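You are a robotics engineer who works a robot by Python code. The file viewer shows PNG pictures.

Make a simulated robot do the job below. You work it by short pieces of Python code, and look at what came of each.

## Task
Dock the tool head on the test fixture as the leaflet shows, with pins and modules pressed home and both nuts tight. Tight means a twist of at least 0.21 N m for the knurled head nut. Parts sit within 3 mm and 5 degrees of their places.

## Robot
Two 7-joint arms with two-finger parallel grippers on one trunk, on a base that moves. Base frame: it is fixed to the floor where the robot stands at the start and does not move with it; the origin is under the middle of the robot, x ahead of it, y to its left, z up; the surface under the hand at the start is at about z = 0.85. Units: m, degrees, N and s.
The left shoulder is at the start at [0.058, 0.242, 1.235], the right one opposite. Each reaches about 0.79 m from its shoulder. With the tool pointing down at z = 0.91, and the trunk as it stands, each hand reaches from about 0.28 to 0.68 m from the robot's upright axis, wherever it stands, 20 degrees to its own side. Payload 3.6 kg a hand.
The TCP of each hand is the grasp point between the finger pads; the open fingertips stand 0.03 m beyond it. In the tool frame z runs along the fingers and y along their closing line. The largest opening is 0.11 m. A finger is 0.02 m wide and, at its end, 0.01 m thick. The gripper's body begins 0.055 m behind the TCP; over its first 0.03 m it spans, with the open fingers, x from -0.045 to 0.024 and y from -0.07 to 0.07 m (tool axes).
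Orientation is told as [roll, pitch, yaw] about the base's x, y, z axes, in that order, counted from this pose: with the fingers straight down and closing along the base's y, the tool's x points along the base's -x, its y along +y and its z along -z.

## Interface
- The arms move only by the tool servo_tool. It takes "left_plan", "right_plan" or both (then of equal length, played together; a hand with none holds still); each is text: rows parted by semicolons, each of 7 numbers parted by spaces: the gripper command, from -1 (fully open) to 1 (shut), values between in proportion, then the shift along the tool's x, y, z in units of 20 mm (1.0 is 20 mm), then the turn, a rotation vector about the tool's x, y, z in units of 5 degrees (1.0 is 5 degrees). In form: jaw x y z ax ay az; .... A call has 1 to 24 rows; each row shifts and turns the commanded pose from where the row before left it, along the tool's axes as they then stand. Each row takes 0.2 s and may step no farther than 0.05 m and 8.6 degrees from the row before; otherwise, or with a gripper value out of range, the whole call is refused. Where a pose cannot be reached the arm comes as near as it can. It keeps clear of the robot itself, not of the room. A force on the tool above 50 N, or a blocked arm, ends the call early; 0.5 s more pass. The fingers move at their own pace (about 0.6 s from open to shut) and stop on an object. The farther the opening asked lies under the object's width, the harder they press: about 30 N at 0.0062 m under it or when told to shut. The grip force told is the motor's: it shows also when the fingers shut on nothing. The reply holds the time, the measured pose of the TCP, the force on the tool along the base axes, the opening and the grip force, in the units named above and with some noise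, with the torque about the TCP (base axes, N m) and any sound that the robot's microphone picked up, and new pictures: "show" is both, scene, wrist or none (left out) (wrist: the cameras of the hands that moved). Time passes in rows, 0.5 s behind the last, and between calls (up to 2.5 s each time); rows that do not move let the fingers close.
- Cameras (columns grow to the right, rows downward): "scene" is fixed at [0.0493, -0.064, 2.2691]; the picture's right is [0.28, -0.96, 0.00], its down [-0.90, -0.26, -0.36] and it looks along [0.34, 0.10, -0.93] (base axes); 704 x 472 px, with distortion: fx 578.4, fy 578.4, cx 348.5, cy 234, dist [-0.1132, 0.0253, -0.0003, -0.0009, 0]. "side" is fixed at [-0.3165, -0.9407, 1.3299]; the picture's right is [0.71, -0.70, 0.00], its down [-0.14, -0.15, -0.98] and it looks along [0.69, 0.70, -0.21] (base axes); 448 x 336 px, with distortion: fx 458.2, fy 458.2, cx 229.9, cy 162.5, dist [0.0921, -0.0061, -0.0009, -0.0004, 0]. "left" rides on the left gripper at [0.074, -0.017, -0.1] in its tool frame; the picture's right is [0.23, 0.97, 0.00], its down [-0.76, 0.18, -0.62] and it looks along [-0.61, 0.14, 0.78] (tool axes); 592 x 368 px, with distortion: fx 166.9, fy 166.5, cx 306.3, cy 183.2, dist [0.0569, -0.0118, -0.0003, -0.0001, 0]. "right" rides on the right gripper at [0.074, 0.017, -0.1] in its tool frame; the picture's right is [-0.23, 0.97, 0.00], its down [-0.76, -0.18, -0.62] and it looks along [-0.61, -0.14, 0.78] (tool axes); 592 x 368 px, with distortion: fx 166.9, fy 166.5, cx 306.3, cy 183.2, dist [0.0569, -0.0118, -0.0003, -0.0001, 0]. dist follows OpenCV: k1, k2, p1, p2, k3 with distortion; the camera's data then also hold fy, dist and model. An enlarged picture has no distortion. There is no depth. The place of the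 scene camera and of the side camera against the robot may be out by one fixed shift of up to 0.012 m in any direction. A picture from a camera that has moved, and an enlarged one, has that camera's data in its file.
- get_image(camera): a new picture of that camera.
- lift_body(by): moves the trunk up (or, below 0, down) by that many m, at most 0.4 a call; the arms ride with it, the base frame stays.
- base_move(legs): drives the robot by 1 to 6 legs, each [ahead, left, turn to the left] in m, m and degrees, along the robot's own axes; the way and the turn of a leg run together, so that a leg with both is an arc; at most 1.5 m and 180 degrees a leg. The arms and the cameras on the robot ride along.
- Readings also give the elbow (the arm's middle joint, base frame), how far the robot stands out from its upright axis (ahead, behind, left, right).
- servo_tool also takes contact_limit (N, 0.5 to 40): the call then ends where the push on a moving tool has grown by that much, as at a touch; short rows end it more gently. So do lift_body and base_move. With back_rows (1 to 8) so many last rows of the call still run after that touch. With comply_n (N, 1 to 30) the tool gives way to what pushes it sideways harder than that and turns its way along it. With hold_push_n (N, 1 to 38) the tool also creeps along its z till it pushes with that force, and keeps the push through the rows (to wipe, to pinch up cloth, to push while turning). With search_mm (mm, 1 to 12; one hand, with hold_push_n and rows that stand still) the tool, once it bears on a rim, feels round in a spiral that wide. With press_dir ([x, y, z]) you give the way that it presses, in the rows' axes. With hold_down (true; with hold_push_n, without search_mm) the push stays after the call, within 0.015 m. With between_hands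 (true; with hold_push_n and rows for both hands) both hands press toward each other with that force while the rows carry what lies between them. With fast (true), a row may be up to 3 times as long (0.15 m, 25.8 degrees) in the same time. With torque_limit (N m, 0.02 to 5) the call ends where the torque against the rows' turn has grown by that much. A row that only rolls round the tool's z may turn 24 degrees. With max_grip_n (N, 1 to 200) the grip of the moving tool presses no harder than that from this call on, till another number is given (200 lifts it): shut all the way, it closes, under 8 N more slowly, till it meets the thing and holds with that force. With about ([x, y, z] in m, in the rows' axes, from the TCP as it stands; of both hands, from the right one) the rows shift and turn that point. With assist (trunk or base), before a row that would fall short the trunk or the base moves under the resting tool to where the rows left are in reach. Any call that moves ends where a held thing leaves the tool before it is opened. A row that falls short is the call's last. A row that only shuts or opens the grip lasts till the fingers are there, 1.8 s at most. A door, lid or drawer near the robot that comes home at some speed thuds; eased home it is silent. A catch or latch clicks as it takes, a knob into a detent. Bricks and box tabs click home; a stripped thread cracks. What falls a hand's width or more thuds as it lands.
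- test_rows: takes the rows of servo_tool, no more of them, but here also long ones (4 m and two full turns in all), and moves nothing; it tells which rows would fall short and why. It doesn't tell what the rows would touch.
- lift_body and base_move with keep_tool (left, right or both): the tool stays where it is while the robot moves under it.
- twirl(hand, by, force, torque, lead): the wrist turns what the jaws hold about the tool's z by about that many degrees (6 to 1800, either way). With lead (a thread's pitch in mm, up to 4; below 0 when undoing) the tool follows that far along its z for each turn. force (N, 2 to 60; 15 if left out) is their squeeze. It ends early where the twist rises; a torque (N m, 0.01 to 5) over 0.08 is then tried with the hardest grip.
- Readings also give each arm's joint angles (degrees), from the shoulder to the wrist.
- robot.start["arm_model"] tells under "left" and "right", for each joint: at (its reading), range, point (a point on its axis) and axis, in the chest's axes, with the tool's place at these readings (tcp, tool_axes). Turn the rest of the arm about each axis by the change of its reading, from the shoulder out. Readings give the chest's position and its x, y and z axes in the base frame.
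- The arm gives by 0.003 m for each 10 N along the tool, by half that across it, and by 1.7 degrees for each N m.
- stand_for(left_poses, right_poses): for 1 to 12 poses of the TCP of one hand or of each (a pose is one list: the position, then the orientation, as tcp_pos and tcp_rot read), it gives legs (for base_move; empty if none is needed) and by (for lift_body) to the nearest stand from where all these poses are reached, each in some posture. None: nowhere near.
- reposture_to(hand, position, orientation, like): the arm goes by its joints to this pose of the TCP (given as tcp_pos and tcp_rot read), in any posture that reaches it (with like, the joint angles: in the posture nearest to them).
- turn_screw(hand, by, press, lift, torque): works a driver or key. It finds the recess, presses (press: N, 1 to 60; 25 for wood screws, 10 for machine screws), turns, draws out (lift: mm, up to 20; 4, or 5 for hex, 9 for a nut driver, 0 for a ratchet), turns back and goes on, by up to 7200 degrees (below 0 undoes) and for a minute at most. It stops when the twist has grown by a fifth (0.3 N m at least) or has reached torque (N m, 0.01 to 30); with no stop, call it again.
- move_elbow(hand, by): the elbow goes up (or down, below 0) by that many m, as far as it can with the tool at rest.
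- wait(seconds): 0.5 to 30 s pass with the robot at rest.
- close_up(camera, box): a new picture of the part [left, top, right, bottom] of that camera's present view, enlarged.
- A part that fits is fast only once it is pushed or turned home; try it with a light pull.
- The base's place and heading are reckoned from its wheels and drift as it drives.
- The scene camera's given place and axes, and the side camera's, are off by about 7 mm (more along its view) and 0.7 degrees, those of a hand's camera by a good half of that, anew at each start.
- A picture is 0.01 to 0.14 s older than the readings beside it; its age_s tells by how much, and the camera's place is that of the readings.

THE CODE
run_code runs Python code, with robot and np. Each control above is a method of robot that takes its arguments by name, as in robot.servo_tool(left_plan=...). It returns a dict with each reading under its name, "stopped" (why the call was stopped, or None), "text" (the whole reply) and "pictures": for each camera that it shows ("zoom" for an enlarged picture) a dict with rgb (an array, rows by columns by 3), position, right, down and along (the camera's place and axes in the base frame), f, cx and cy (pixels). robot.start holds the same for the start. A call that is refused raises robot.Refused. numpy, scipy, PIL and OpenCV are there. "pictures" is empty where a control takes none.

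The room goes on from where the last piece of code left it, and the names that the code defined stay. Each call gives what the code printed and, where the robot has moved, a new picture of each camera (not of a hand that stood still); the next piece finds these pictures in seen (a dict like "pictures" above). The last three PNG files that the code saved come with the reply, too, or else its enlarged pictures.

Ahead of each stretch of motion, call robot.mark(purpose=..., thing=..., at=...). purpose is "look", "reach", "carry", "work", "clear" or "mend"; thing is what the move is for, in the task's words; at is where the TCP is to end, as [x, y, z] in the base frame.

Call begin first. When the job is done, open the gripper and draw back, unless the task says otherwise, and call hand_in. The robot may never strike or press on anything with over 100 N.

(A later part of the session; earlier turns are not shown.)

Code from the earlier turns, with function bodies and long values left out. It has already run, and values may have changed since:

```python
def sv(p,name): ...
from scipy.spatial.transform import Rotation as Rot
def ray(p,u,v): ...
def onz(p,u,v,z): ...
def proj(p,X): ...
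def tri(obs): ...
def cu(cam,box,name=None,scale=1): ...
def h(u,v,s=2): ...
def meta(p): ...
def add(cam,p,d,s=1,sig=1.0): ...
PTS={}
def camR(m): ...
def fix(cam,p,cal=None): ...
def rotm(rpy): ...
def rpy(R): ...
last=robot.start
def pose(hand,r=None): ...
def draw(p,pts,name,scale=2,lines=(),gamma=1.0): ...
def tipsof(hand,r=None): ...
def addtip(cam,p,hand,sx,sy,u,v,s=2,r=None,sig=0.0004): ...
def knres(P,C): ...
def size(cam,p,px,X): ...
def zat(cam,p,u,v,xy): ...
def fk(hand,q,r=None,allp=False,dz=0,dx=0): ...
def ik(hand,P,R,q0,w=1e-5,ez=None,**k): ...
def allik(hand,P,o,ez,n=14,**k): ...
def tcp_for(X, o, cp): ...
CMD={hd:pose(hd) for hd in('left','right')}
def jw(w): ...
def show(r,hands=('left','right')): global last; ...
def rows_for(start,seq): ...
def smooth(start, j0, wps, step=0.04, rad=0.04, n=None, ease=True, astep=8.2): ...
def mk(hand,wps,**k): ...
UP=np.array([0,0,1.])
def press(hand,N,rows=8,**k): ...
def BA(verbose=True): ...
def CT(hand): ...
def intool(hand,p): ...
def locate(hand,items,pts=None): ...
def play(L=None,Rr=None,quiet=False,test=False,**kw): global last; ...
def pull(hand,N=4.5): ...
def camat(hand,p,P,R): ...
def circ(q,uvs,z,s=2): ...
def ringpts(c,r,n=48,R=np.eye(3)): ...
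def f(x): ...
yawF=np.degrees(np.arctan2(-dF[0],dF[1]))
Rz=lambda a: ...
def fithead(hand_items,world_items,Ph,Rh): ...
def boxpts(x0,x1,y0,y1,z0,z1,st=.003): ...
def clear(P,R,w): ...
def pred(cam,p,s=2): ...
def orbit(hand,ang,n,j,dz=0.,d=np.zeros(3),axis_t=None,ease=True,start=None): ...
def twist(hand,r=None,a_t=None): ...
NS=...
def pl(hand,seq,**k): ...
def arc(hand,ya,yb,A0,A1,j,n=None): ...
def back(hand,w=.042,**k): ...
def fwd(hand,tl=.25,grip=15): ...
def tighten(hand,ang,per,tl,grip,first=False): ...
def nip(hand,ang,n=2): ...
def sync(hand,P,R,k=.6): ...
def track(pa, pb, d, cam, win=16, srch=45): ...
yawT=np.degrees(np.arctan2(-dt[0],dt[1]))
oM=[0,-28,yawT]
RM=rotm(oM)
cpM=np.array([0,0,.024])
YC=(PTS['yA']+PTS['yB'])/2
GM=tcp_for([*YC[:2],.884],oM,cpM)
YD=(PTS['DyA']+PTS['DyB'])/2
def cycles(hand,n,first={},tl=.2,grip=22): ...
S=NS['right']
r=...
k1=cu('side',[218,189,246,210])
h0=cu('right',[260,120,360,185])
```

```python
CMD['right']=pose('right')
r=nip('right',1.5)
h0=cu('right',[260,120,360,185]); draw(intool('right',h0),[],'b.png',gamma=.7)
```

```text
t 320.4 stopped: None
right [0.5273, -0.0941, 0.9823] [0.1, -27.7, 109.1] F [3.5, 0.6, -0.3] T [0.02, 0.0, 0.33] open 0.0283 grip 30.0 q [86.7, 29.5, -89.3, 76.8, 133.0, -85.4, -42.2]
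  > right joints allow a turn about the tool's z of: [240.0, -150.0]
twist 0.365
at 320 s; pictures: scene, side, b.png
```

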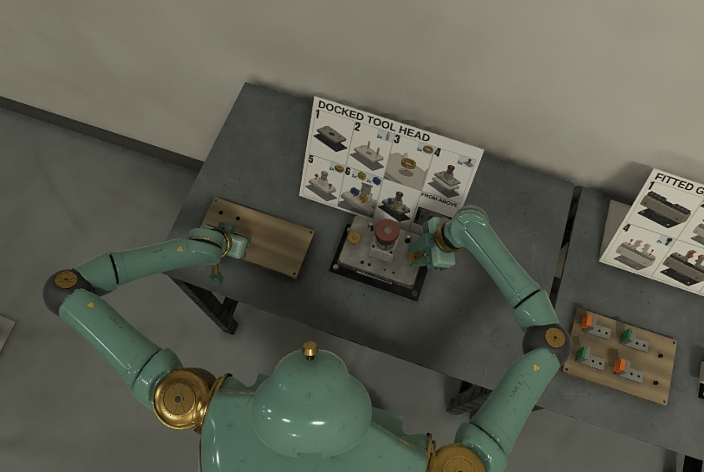

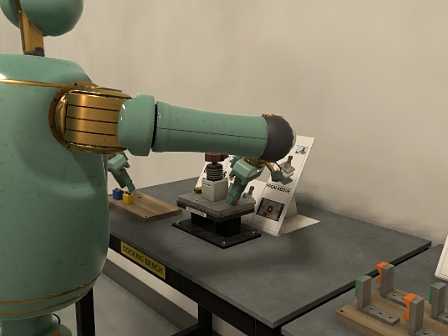

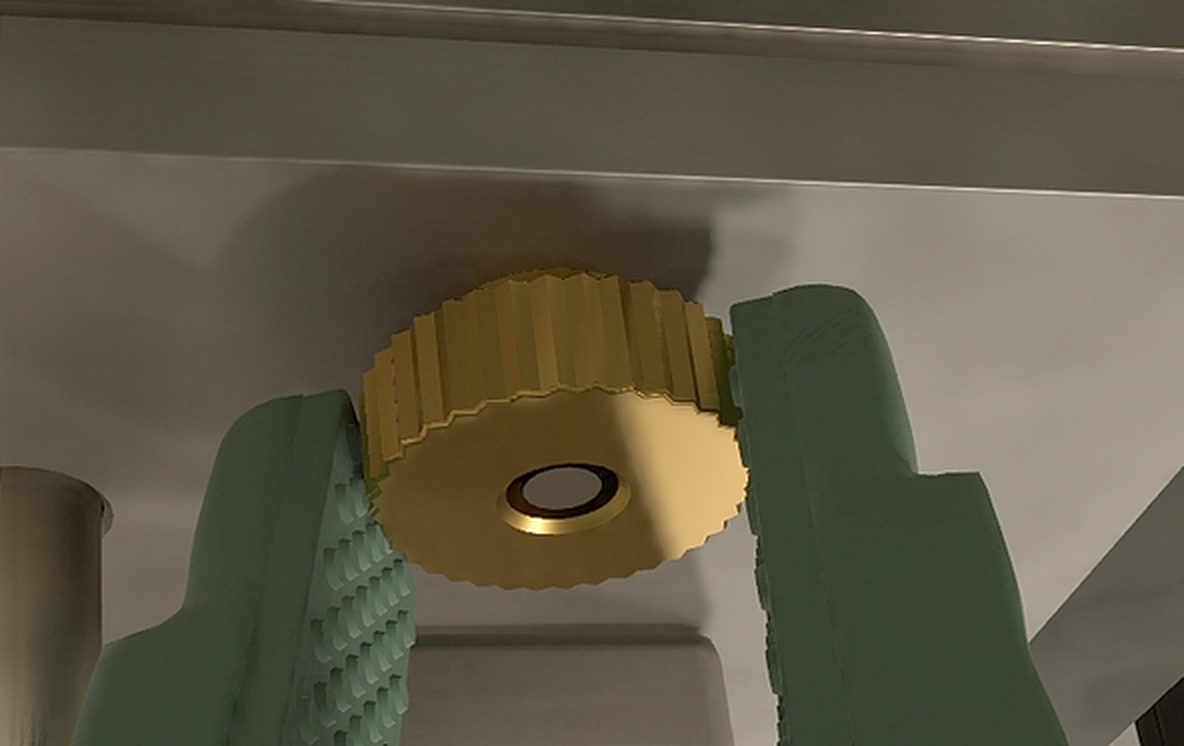

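```python
c,Rc=CMD['right']; W=np.array([.50,-.29,1.09])
robot.mark(purpose='clear',thing='second nut',at=list(map(float,W)))
play(Rr=[(c,Rc,jw(.042))],quiet=True,max_grip_n=200); show(last,['right'])
CMD['right']=(pose('right')[0],Rc); c=CMD['right'][0]
seq=mk('right',[(c+[.003,-.012,.035],Rc,jw(.042)),(c+[-.005,-.09,.065],rotm([0,-28,104]),jw(.042)),(W,rotm([0,-28,95]),-1.)],step=.04,rad=[.012,.03])
r=play(Rr=seq)
e1=cu('left',[265,90,445,190]); draw(fix('left',e1),[],'a.png',gamma=.8); pred('left',e1)
```

```text
t 321.1 stopped: None
right [0.5269, -0.0948, 0.9847] [0.1, -27.8, 108.6] F [0.2, -0.6, -0.5] T [0.01, 0.0, 0.02] open 0.0422 grip 0.1 q [86.7, 29.7, -89.3, 77.1, 132.8, -85.1, -41.6]
  > left_mean force: [0.0, -0.24, -0.03]
  > right_mean force: [1.09, 0.34, -0.69]
  > right joints allow a turn about the tool's z of: [240.0, -150.0]
t 323.2 stopped: None
right [0.5001, -0.2918, 1.0897] [-0.2, -28.2, 95.4] F [-0.3, 0.1, 0.1] T [-0.04, 0.01, 0.0] open 0.1102 grip 0.1 q [97.1, 59.6, -86.6, 88.8, 146.4, -99.1, -36.4]
  > right joints allow a turn about the tool's z of: [230.0, -180.0]
  err right [ 0.1 -1.8 -0.3] [ 0.22 -0.16  0.31]
563 {'bA': (790.3, 494.0), 'bB': (679.1, 468.6), 'nut1': (207.6, 457.2), 'tFL': (682.2, 593.5), 'tNL': (1126.0, 234.4), 'yA': (336.1, 388.1), 'yB': (208.5, 359.1)}
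at 323 s; pictures: scene, right, side, a.png
```

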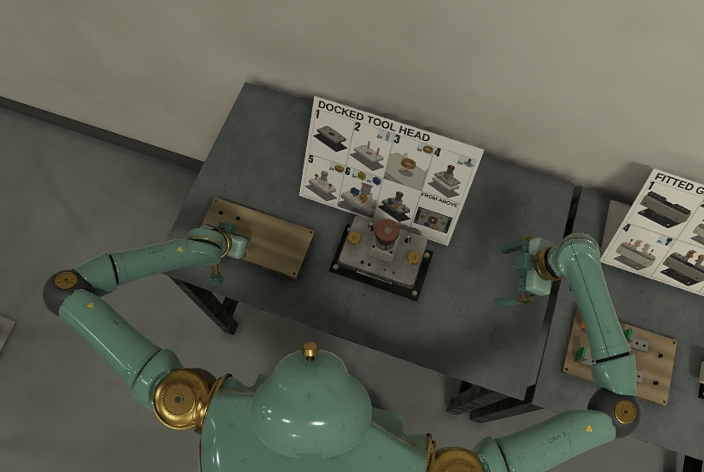

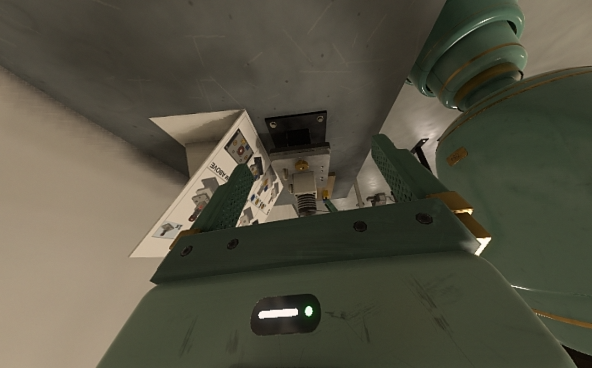

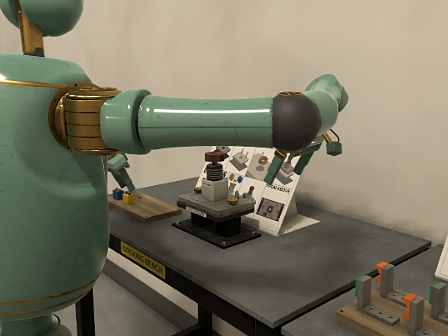

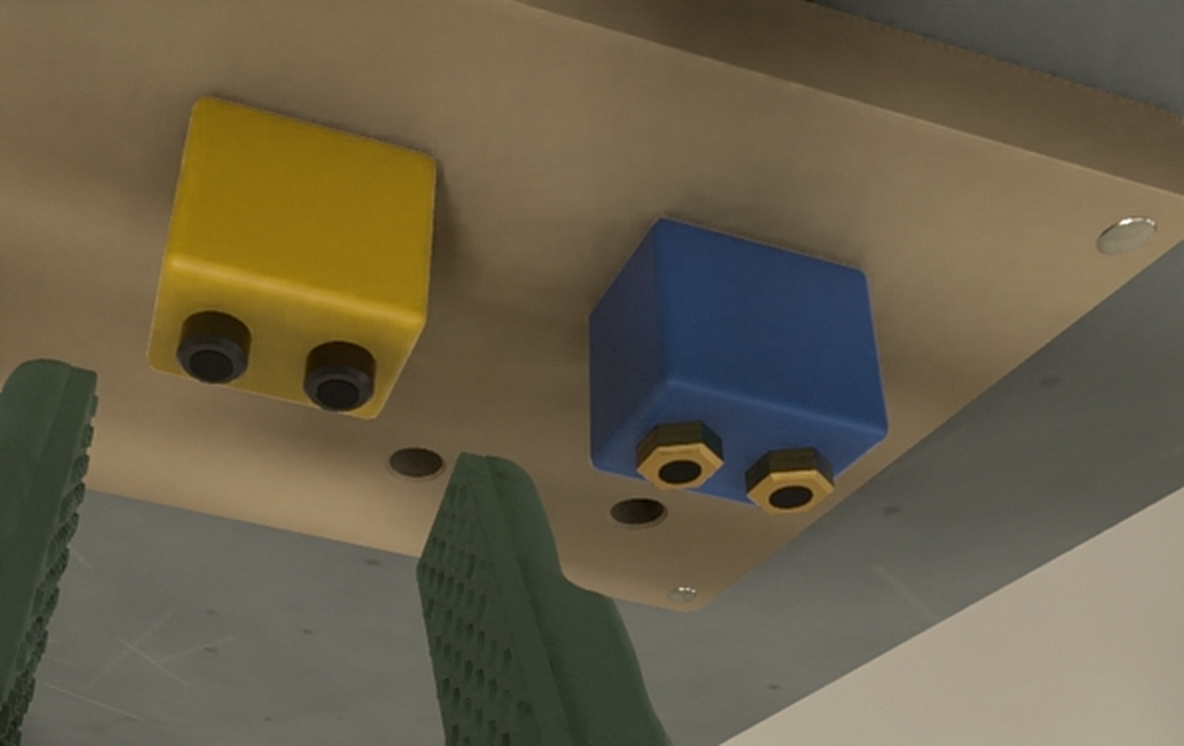

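```python
dd=dict(bA=(790,496.5),bB=(679.5,471.5),tFL=(682,594.5),tNL=(1126.5,235.5),yA=(337.5,393),yB=(210.5,364)); P,R=locate('left',[(e1,dd)])
sync('left',P,R); P=CMD['left'][0]
robot.mark(purpose='reach',thing='yellow module',at=list(map(float,GM)))
seq=[(np.r_[P[:2]+(GM-P)[:2]*min(1,t*4),P[2]+(GM-P)[2]*t],RM,jw(.048)) for t in (.15,.45,.75,.94,1,1)]+[(GM,RM,1.)]
r=play(seq)
e1=cu('left',[255,105,445,210]); draw(fix('left',e1),[],'a.png',gamma=.8); pred('left',e1)
```

```text
located [0.4539 0.3523 0.9449] [  0.04 -27.92  -2.96] vs reading [-0.5 -0.  -1.3] vs cmd [-3.3  0.9 -0.3] res [ 0.6 -0.1  0.2 -0.1  1.  -0.1 -0.7  0.5 -0.2 -0.4 -0.5 -0. ]
t 324.9 stopped: None
left [0.4573, 0.3507, 0.9073] [-0.1, -27.7, -3.4] F [0.0, -0.6, 0.4] T [-0.01, 0.0, 0.02] open 0.0351 grip 30.5 q [98.5, 70.6, -124.0, 116.6, 60.6, -52.4, 77.4]
  > left_mean force: [0.11, -0.04, 0.0]
  > right_mean force: [0.1, 0.25, 0.12]
  > left joints allow a turn about the tool's z of: [260.0, -100.0]
  err left [ 0.2 -0.7  2.1] [-0.07  0.3  -0.06]
533 {'bA': (854.8, 603.0), 'bB': (735.9, 580.4), 'nut1': (240.0, 513.0), 'tFL': (730.1, 612.6), 'yA': (367.2, 507.8), 'yB': (229.2, 481.6)}
at 325 s; pictures: scene, left, side, a.png
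```

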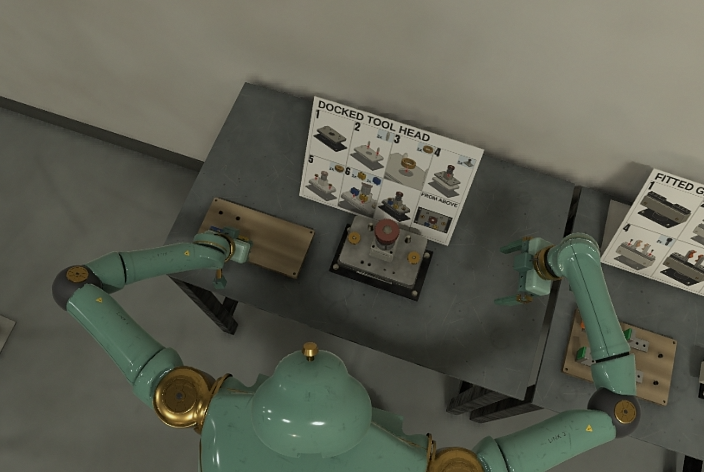

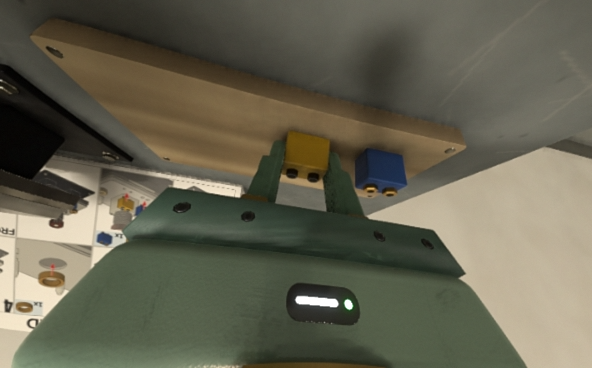

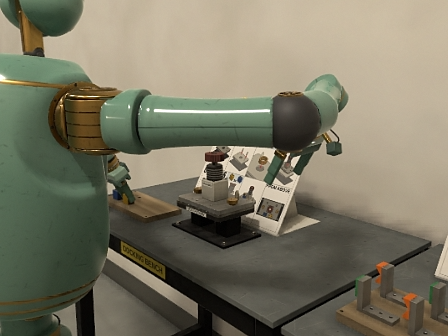

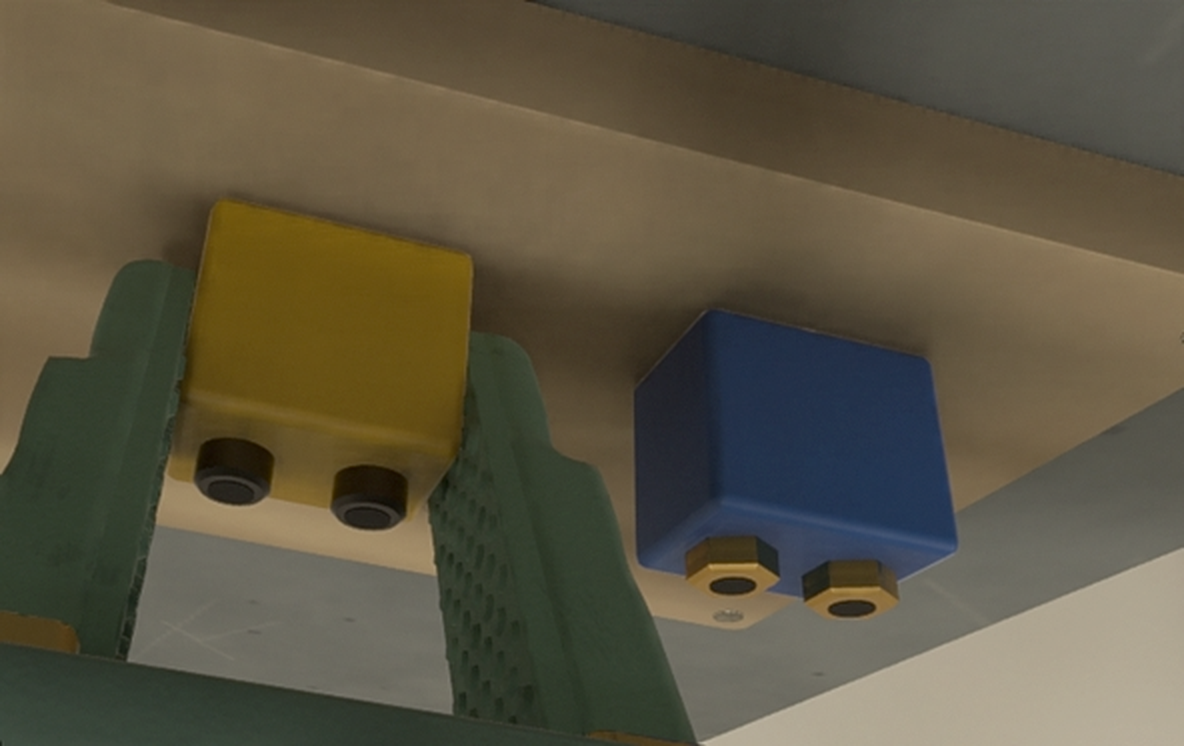

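```python
dd=dict(bA=(851.5,608.5),bB=(733.5,586),tFL=(728,616.5),yA=(368,516.5),yB=(231,490.5)); P,R=locate('left',[(e1,dd)])
mb=R.T@(np.r_[YC[:2],PTS['tFL'][2]]-P); mR=R.T@Rz(yawT); print(mb)
RD=rotm([0,-27.8,yawF]); HY=YD+UP*.019-RD@mb
c=CMD['left'][0]; zt=HY[2]+.016
sL=[(c+UP*d,RM,1.) for d in(.004,.012,.024)]
sL+=smooth((c+UP*.024,RM),1.,[(np.array([.455,.31,zt]),RM,1.),(np.array([HY[0]-.008,HY[1]+.02,zt]),RD,1.),(HY,RD,1.)],step=.04,rad=[.05,.012])
print(len(sL),np.array([clear(s[0],s[1],.036) for s in sL]).min(0))
robot.mark(purpose='carry',thing='yellow module',at=list(map(float,HY-UP*.019)))
r=play(sL)
e1=cu('left',[245,95,415,190]); draw(fix('left',e1),[],'b.png',gamma=.7); pred('left',e1)
k1=cu('side',[194,189,222,210]); draw(fix('side',k1),[],'c.png',gamma=.7); pred('side',k1)
h3=cu('right',[300,155,350,190]); draw(fix('right',h3),[],'a.png',gamma=.7); pred('right',h3)
```

```text
located [0.4556 0.3514 0.9059] [ -0.01 -27.68  -3.34] vs reading [-1.7  0.7 -1.4] vs cmd [-1.5 -0.   0.7] res [-0.1  0.  -0.1  0.4  0.8  0.  -0.2 -0.5  0.1 -0.1]
[0.0077 0.0001 0.0421]
16 [ 19.6 132.2  10.8  73.7 -68. ]
t 328.6 stopped: None
left [0.4679, -0.0351, 1.0067] [-0.1, -27.7, -3.4] F [-0.3, -0.5, 0.3] T [-0.01, 0.0, -0.02] open 0.0351 grip 30.2 q [106.6, 4.9, -110.2, 102.1, 91.9, -85.5, 125.6]
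  > left joints allow a turn about the tool's z of: [290.0, -40.0]
  err left [1.4 0.3 1.4] [-0.08  0.11 -0.12]
591 {'stL': (948.1, 623.7), 'stR': (103.2, 453.0), 'boFR': (74.5, 203.3), 'DbA': (907.7, 357.0), 'DbB': (794.3, 329.9), 'DcNR': (418.2, 728.2), 'DyA': (524.3, 265.7), 'DyB': (367.5, 228.8), 'pL': (707.3, 736.8), 'pR': (243.7, 651.8), 'DsL': (942.7, 559.4), 'DsR': (120.8, 386.5)}
7034 {'DbB': (108.4, 351.0), 'DyA': (378.4, 448.7), 'DyB': (532.7, 504.0), 'DsL': (164.0, 131.7)}
1780 {'boNL': (476.4, 228.0), 'stR': (94.3, 252.0), 'tFR': (127.4, 532.7), 'tNR': (773.7, 455.4), 'DbA': (518.2, 533.4), 'DbB': (521.3, 477.2), 'DyA': (528.2, 334.2), 'DyB': (532.1, 244.8), 'DsL': (181.0, 678.7), 'DsR': (82.8, 141.0)}
at 329 s; pictures: scene, left, side, b.png, c.png, a.png
```

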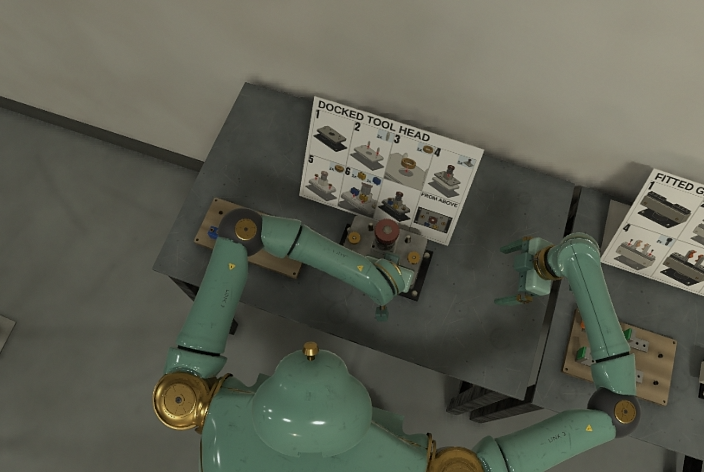

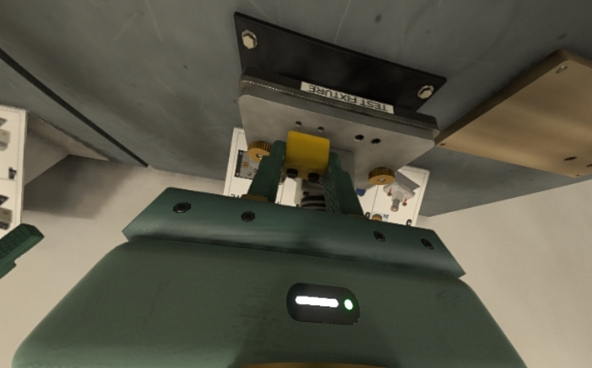

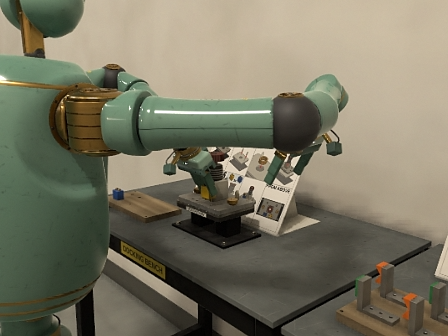

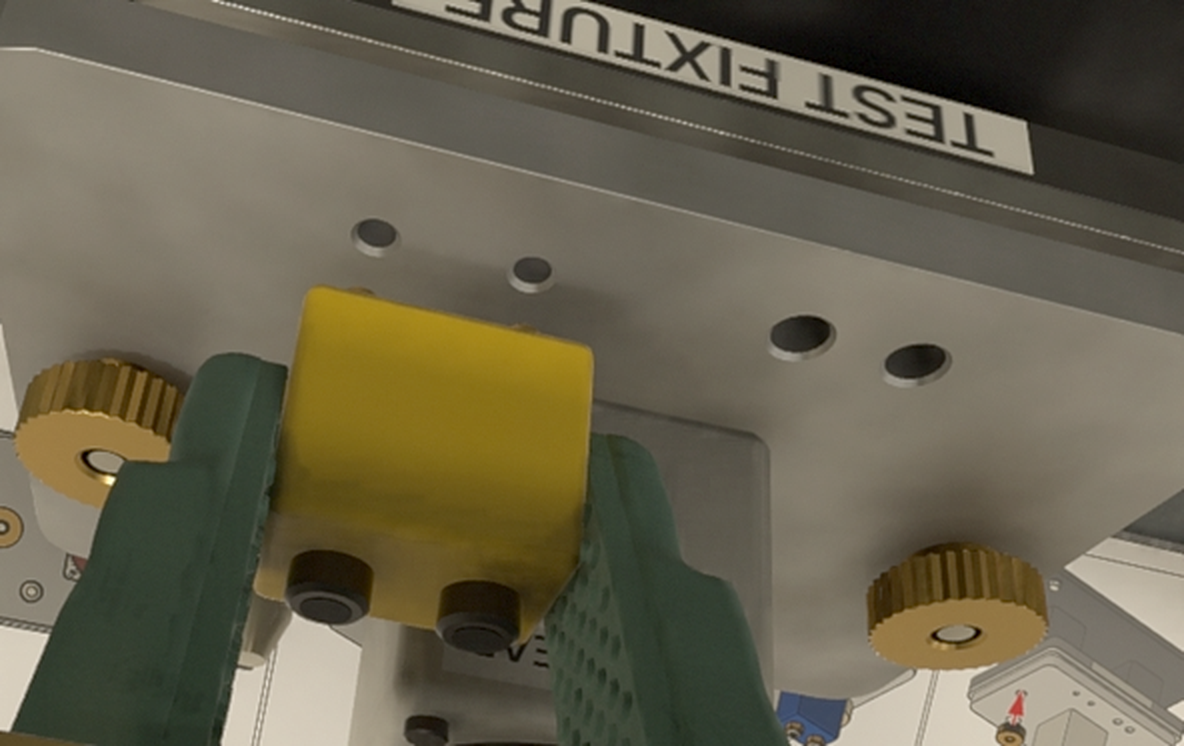

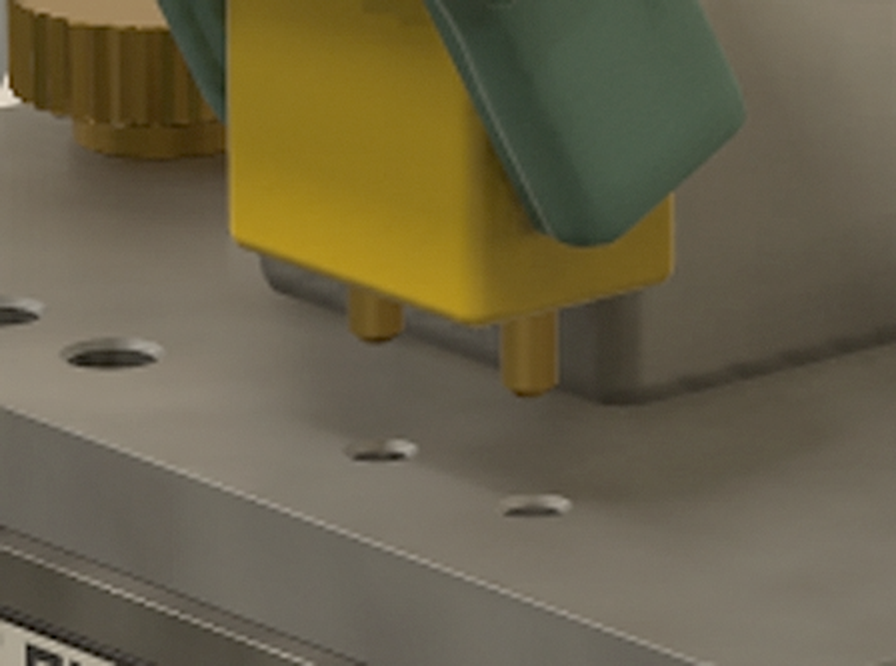

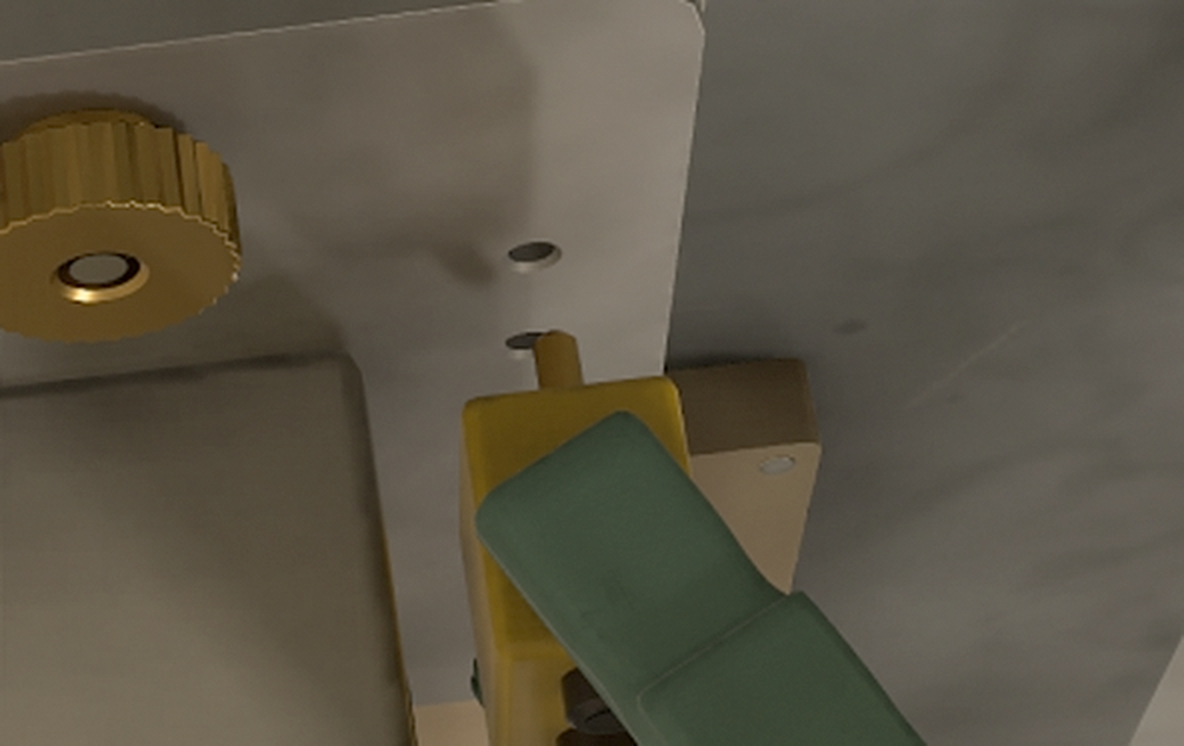

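```python
qs,qr=fix('side',k1),fix('right',h3)
d1=tri([(qs,*h(534.5,506)),(qr,*h(535,257))])[0]-tri([(qs,*h(529,392)),(qr,*h(553,339))])[0]; print(d1*1000)
P,R=locate('left',[(e1,dict(DyB=(376,237.5),DyA=(530.5,274.5),DbB=(802,338),DbA=(917,365),stL=(956,634)))])
d2=YD-(P+R@mb); print(d2*1000,np.degrees(Rot.from_matrix(R@mR@Rz(yawF).T).as_rotvec()))
d=(d1+d2)/2*[1,1,0]; c,Rc=CMD['left']
r=play([(c+d-UP*z,Rc,1.) for z in (.003,.0065,.008)])
k1=cu('side',[194,189,222,210]); draw(fix('side',k1),[],'c.png',gamma=.7)
h3=cu('right',[300,155,350,190]); draw(fix('right',h3),[],'a.png',gamma=.7)
```

```text
[  0.5524   0.0731 -10.7345]
located [ 0.4671 -0.0358  1.0055] [ -0.21 -27.62  -3.35] vs reading [-0.8 -0.7 -1.2] vs cmd [ 0.6 -0.4  0.2] res [-1.2 -0.   0.9 -0.1  0.5  0.4 -0.2  0.5 -0.  -1.2]
[ -0.4915   0.575  -19.1842] [-0.1687  0.0748 -0.1594]
t 329.5 stopped: None
left [0.4688, -0.0343, 0.9987] [-0.1, -27.7, -3.4] F [0.3, -0.1, -1.0] T [-0.01, -0.03, 0.0] open 0.0351 grip 29.8 q [105.6, 4.9, -110.7, 101.6, 90.7, -85.1, 125.5]
  > left joints allow a turn about the tool's z of: [290.0, -40.0]
  err left [2.3 0.7 1.4] [-0.08  0.11 -0.12]
at 330 s; pictures: scene, left, side, c.png, a.png
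```

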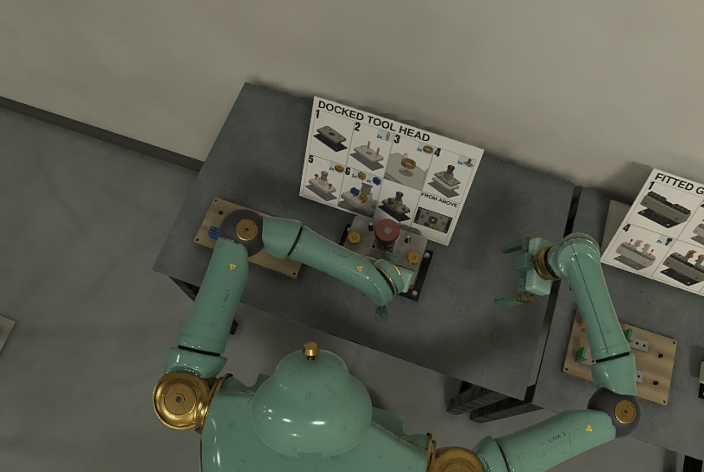

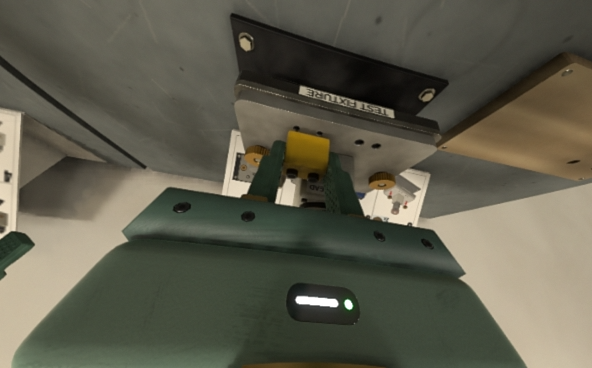

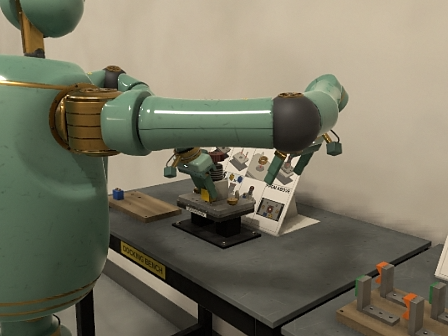

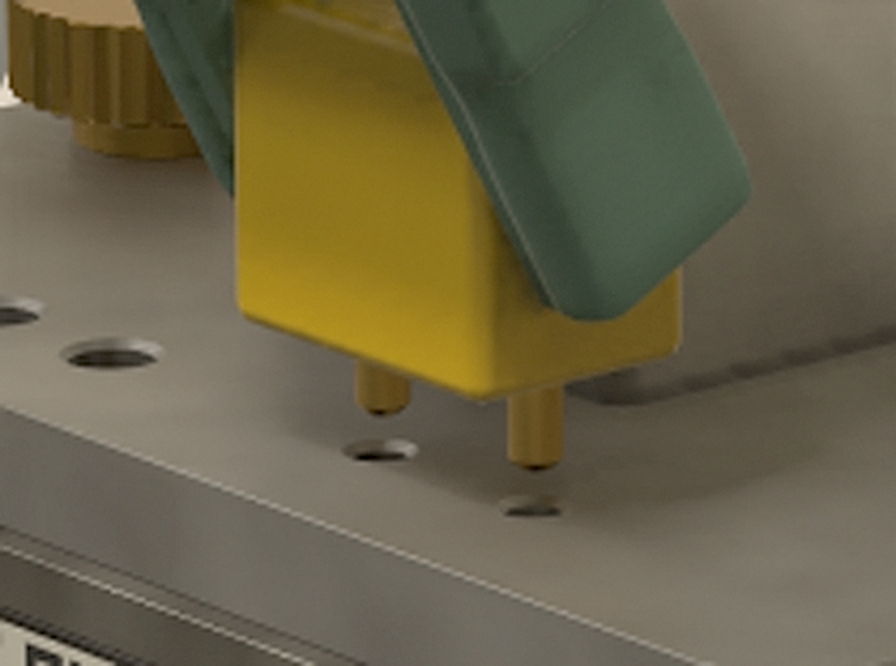

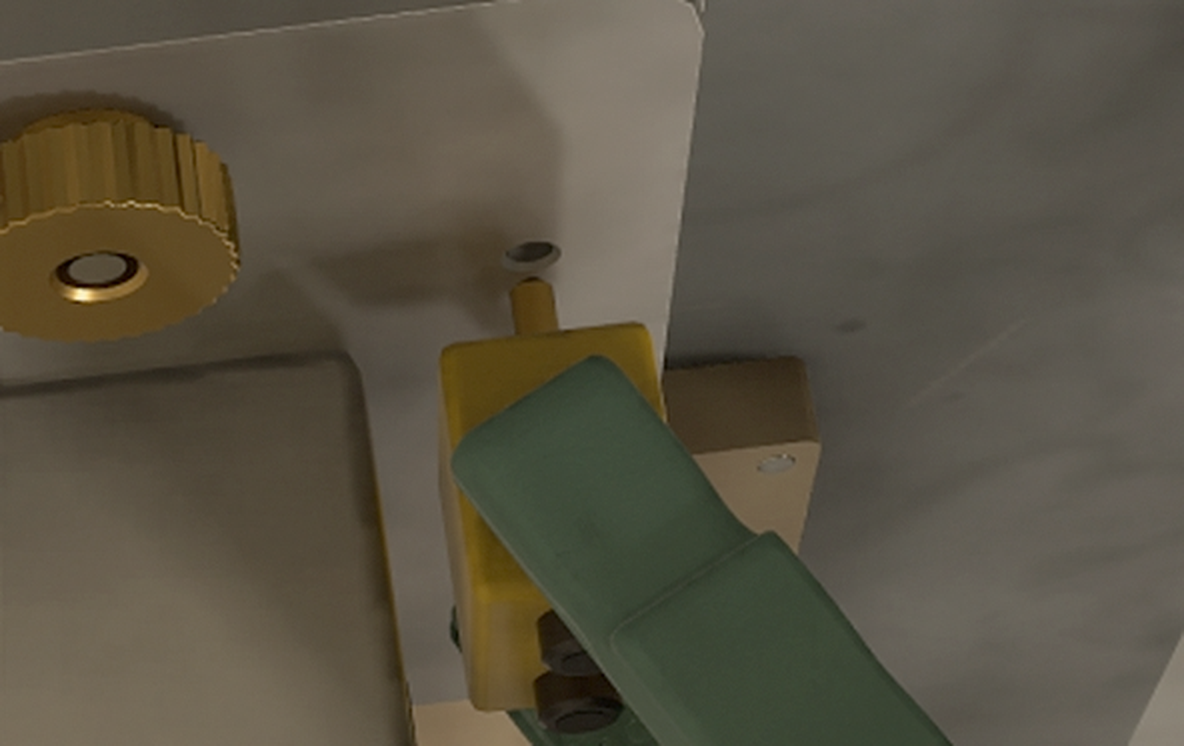

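```python
qs,qr=fix('side',k1),fix('right',h3)
d1=tri([(qs,*h(533.5,506)),(qr,*h(533,257))])[0]-tri([(qs,*h(536,465)),(qr,*h(531,286))])[0]; print(d1*1000)
d=d1*[1,1,0]; c,Rc=CMD['left']; z0=last['left_tcp_pos'][2]
robot.mark(purpose='work',thing='yellow module',at=list(map(float,HY-UP*.019)))
r=play([(c+d-UP*z,Rc,1.) for z in (.002,.004,.006,.008,.010)],contact_limit=6); print(z0-r['left_tcp_pos'][2])
k1=cu('side',[194,189,222,210]); draw(fix('side',k1),[],'c.png',gamma=.7)
h3=cu('right',[300,155,350,190]); draw(fix('right',h3),[],'a.png',1,gamma=.7)
```

```text
[-0.7216 -0.3717 -3.5227]
t 331.2 stopped: stopped in row 5 (left hand): the force on the tool changed by as much as was asked; the commanded pose now lies on the row's line, as far along as the tool got
left [0.4685, -0.0354, 0.9926] [-0.1, -27.8, -3.4] F [-2.6, 0.5, -3.1] T [0.02, 0.08, -0.02] open 0.0351 grip 29.9 q [104.8, 4.6, -111.2, 101.4, 89.6, -84.8, 125.9]
  > left joints allow a turn about the tool's z of: [290.0, -40.0]
  > stopped in row 5 (left hand): the force on the tool changed by as much as was asked; the commanded pose now lies on the row's line, as far along as the tool got
  err left [2.7 0.  5.3] [-0.09  0.01 -0.12]
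0.006099999999999994
at 331 s; pictures: scene, left, side, c.png, a.png
```

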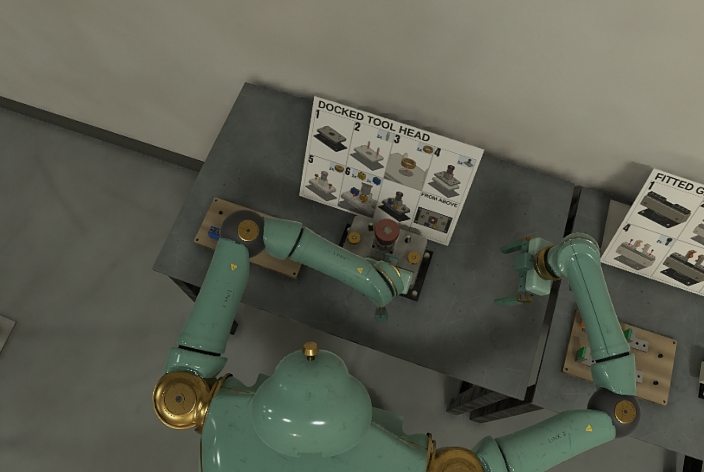

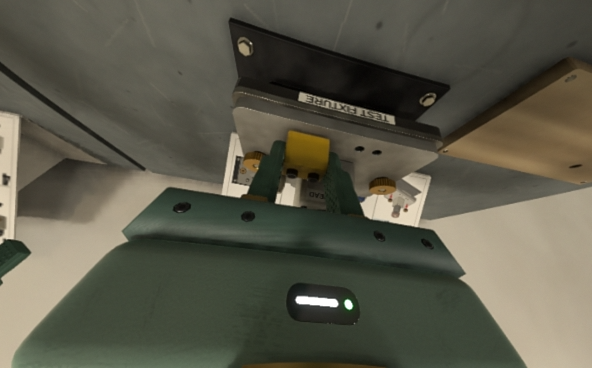

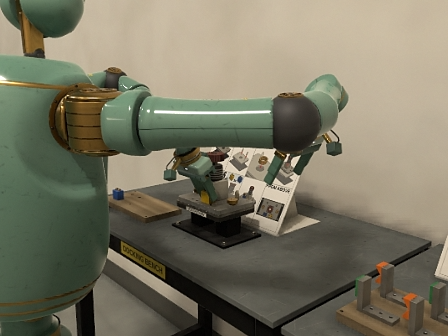

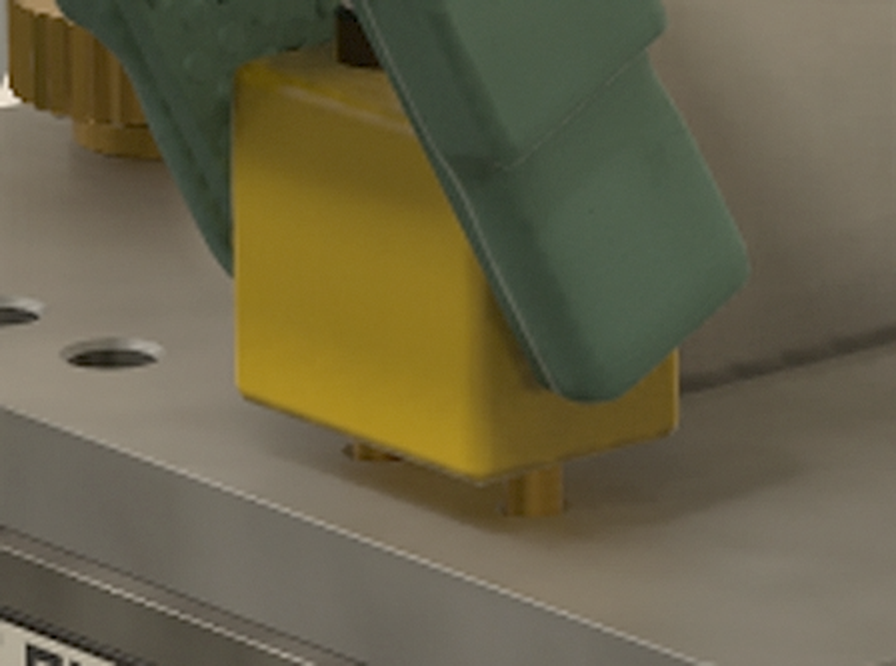

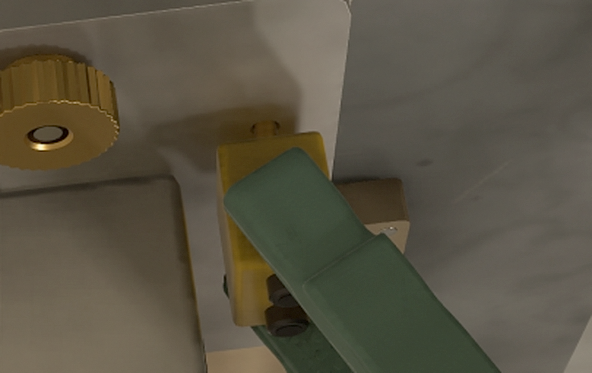

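```python
r=press('left',26,10)
if 'snap' in r['text'] or 'click' in r['text']: r=pull('left')
k1=cu('side',[194,189,222,210]); draw(fix('side',k1),[],'c.png',gamma=.7)
```

```text
t 333.3 stopped: None
left [0.4687, -0.0358, 0.987] [-0.1, -28.8, -3.2] F [1.2, 2.3, 24.9] T [0.03, -0.07, -0.12] open 0.0351 grip 30.1 q [104.0, 4.3, -111.7, 101.3, 87.9, -84.8, 127.0]
  > left_mean force: [1.15, 0.95, 19.37]
  > right_mean force: [-0.12, -0.04, 0.28]
  > left joints allow a turn about the tool's z of: [300.0, -40.0]
  > heard: snap
  err left [ 0.2 -0.4 -7.1] [-0.14 -0.99  0.08]
t 334.4 stopped: None
left [0.4687, -0.0368, 0.9863] [0.1, -27.8, -3.3] F [2.3, -2.0, -9.5] T [-0.09, -0.03, -0.08] open 0.0351 grip 29.7 q [104.3, 4.4, -111.5, 101.3, 89.1, -84.8, 126.3]
  > left_mean force: [2.09, -2.2, -9.21]
  > right_mean force: [-0.01, -0.17, -0.13]
  > left joints allow a turn about the tool's z of: [290.0, -40.0]
  err left [ 0.  -1.  -2.8] [ 0.09 -0.01  0.07]
moved -0.7000000000000339
at 334 s; pictures: scene, left, side, c.png
```

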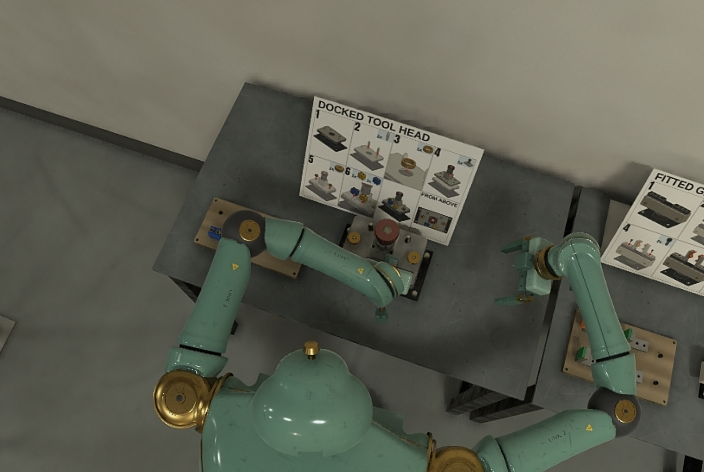

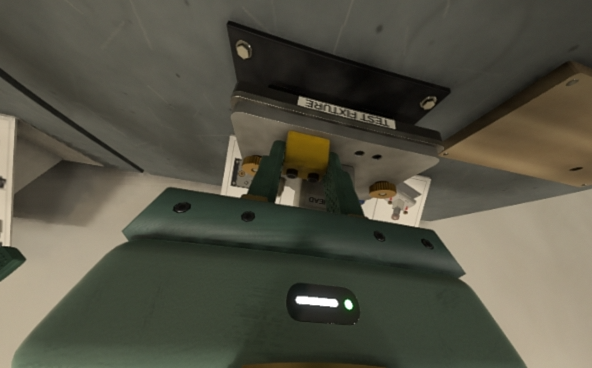

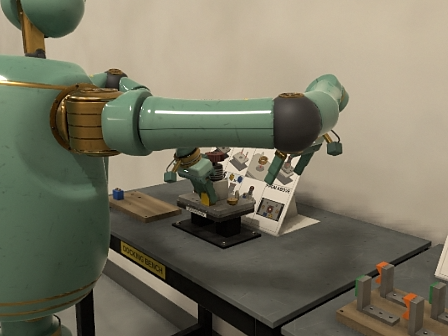

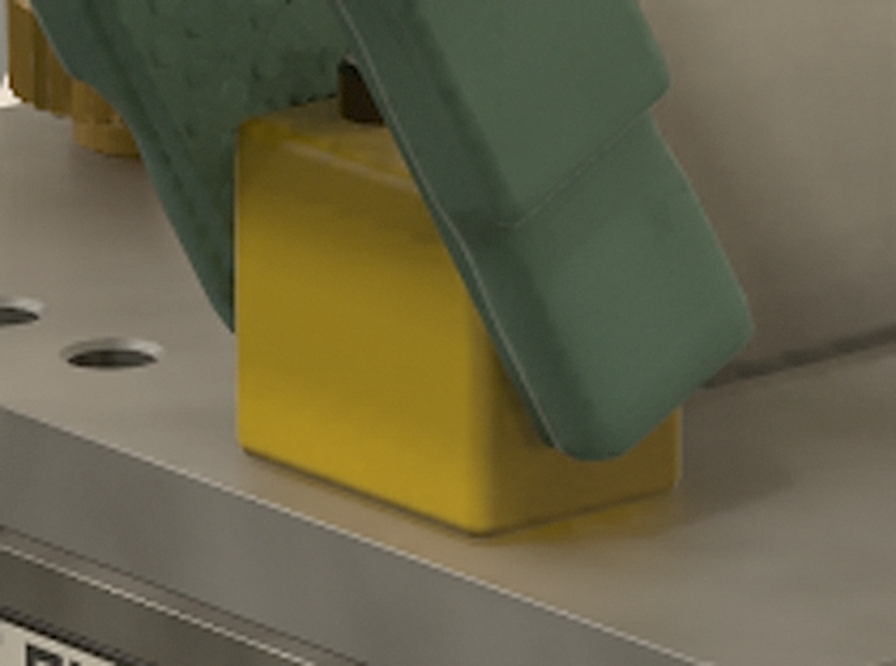

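```python
c,Rc=CMD['left']
robot.mark(purpose='clear',thing='yellow module',at=list(map(float,c+[-.02,0,.04])))
play([(c+[.0005,-.0005,-.003],Rc,jw(.048))]*2,quiet=True); show(last,['left'])
CMD['left']=(pose('left')[0],Rc); c=CMD['left'][0]
BC=(PTS['bA']+PTS['bB'])/2; GM=tcp_for([*BC[:2],.884],oM,cpM)
robot.mark(purpose='reach',thing='blue module',at=list(map(float,GM)))
r=play(mk('left',[(c+[-.02,0,.05],Rc,jw(.048)),(np.array([GM[0],GM[1]-.07,1.0]),RM,jw(.048)),(GM+UP*.04,RM,jw(.048))],step=.042,rad=[.012,.05]))
e1=cu('left',[245,80,425,180]); draw(fix('left',e1),[],'a.png',gamma=.8); pred('left',e1)
```

```text
t 335.3 stopped: None
left [0.4684, -0.0368, 0.9865] [0.1, -27.8, -3.3] F [0.3, -0.6, 0.0] T [0.0, -0.03, -0.02] open 0.0478 grip 0.0 q [104.1, 4.3, -111.5, 101.0, 89.1, -84.7, 126.0]
  > left joints allow a turn about the tool's z of: [290.0, -40.0]
t 338.7 stopped: None
left [0.461, 0.4245, 0.9464] [0.0, -27.7, -3.3] F [-0.3, -0.5, -0.1] T [0.03, 0.0, 0.0] open 0.0478 grip 0.1 q [100.5, 81.8, -116.5, 112.5, 77.5, -53.6, 53.1]
  > left joints allow a turn about the tool's z of: [220.0, -120.0]
  err left [-0.2  2.9  1.2] [0.02 0.3  0.09]
559 {'bA': (444.0, 436.9), 'bB': (314.7, 407.8), 'tFL': (523.8, 591.5), 'tNL': (794.3, 150.6)}
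at 339 s; pictures: scene, left, side, a.png
```

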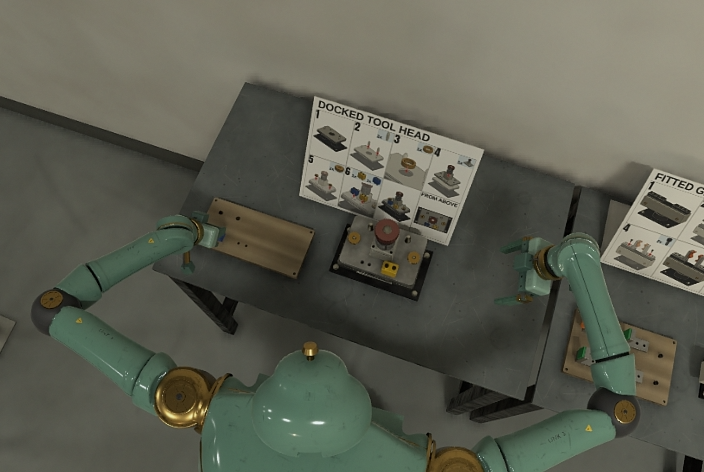

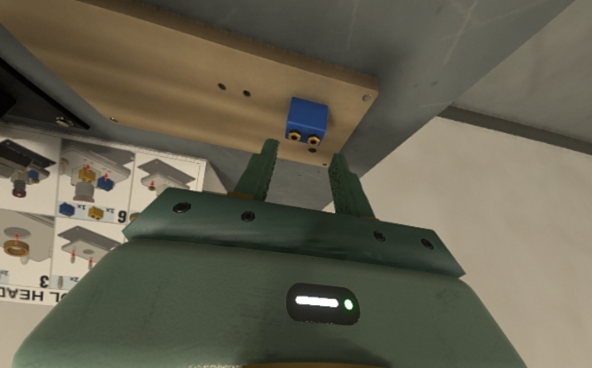

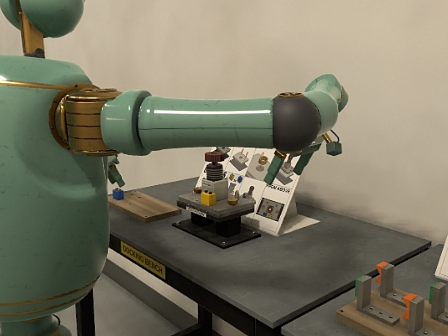

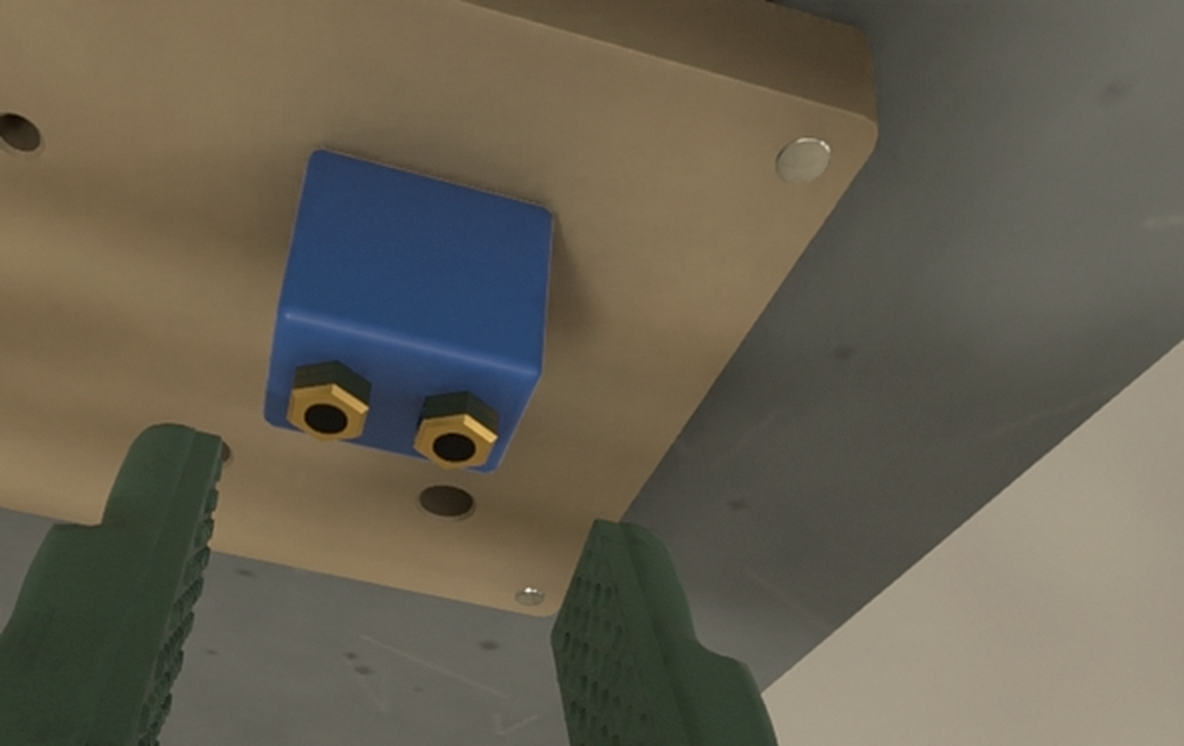

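```python
dd=dict(bA=(454,447),bB=(326,418.5),tFL=(530,596.5),tNL=(803.5,160)); P,R=locate('left',[(e1,dd)])
sync('left',P,R); P=CMD['left'][0]; GM=GM+UP*.0015
seq=[(np.r_[P[:2]+(GM-P)[:2]*min(1,t*4),P[2]+(GM-P)[2]*t],RM,jw(.048)) for t in (.15,.45,.75,.94,1,1)]+[(GM,RM,1.)]
r=play(seq)
e1=cu('left',[255,105,425,205]); draw(fix('left',e1),[],'a.png',gamma=.8); pred('left',e1)
```

```text
located [0.4607 0.4248 0.9448] [  0.06 -27.72  -3.31] vs reading [-0.3  0.3 -1.6] vs cmd [-0.6  3.1 -0.4] res [ 0.2 -0.3 -0.3 -0.3  0.5  0.2 -0.2  0.4]
t 340.7 stopped: None
left [0.4591, 0.4204, 0.9073] [0.0, -28.1, -3.2] F [0.8, 0.6, 1.0] T [0.03, -0.01, 0.0] open 0.0353 grip 30.2 q [98.3, 78.4, -122.3, 109.9, 68.4, -45.5, 57.7]
  > left_mean force: [0.54, 0.26, 0.04]
  > right_mean force: [0.16, -0.08, -0.01]
  > left joints allow a turn about the tool's z of: [230.0, -110.0]
  err left [-2.1 -1.2  0.6] [-0.01 -0.1   0.19]
593 {'bA': (421.9, 547.9), 'bB': (270.9, 519.0), 'tFL': (503.5, 598.8), 'tNL': (835.2, 221.1)}
at 341 s; pictures: scene, left, side, a.png
```

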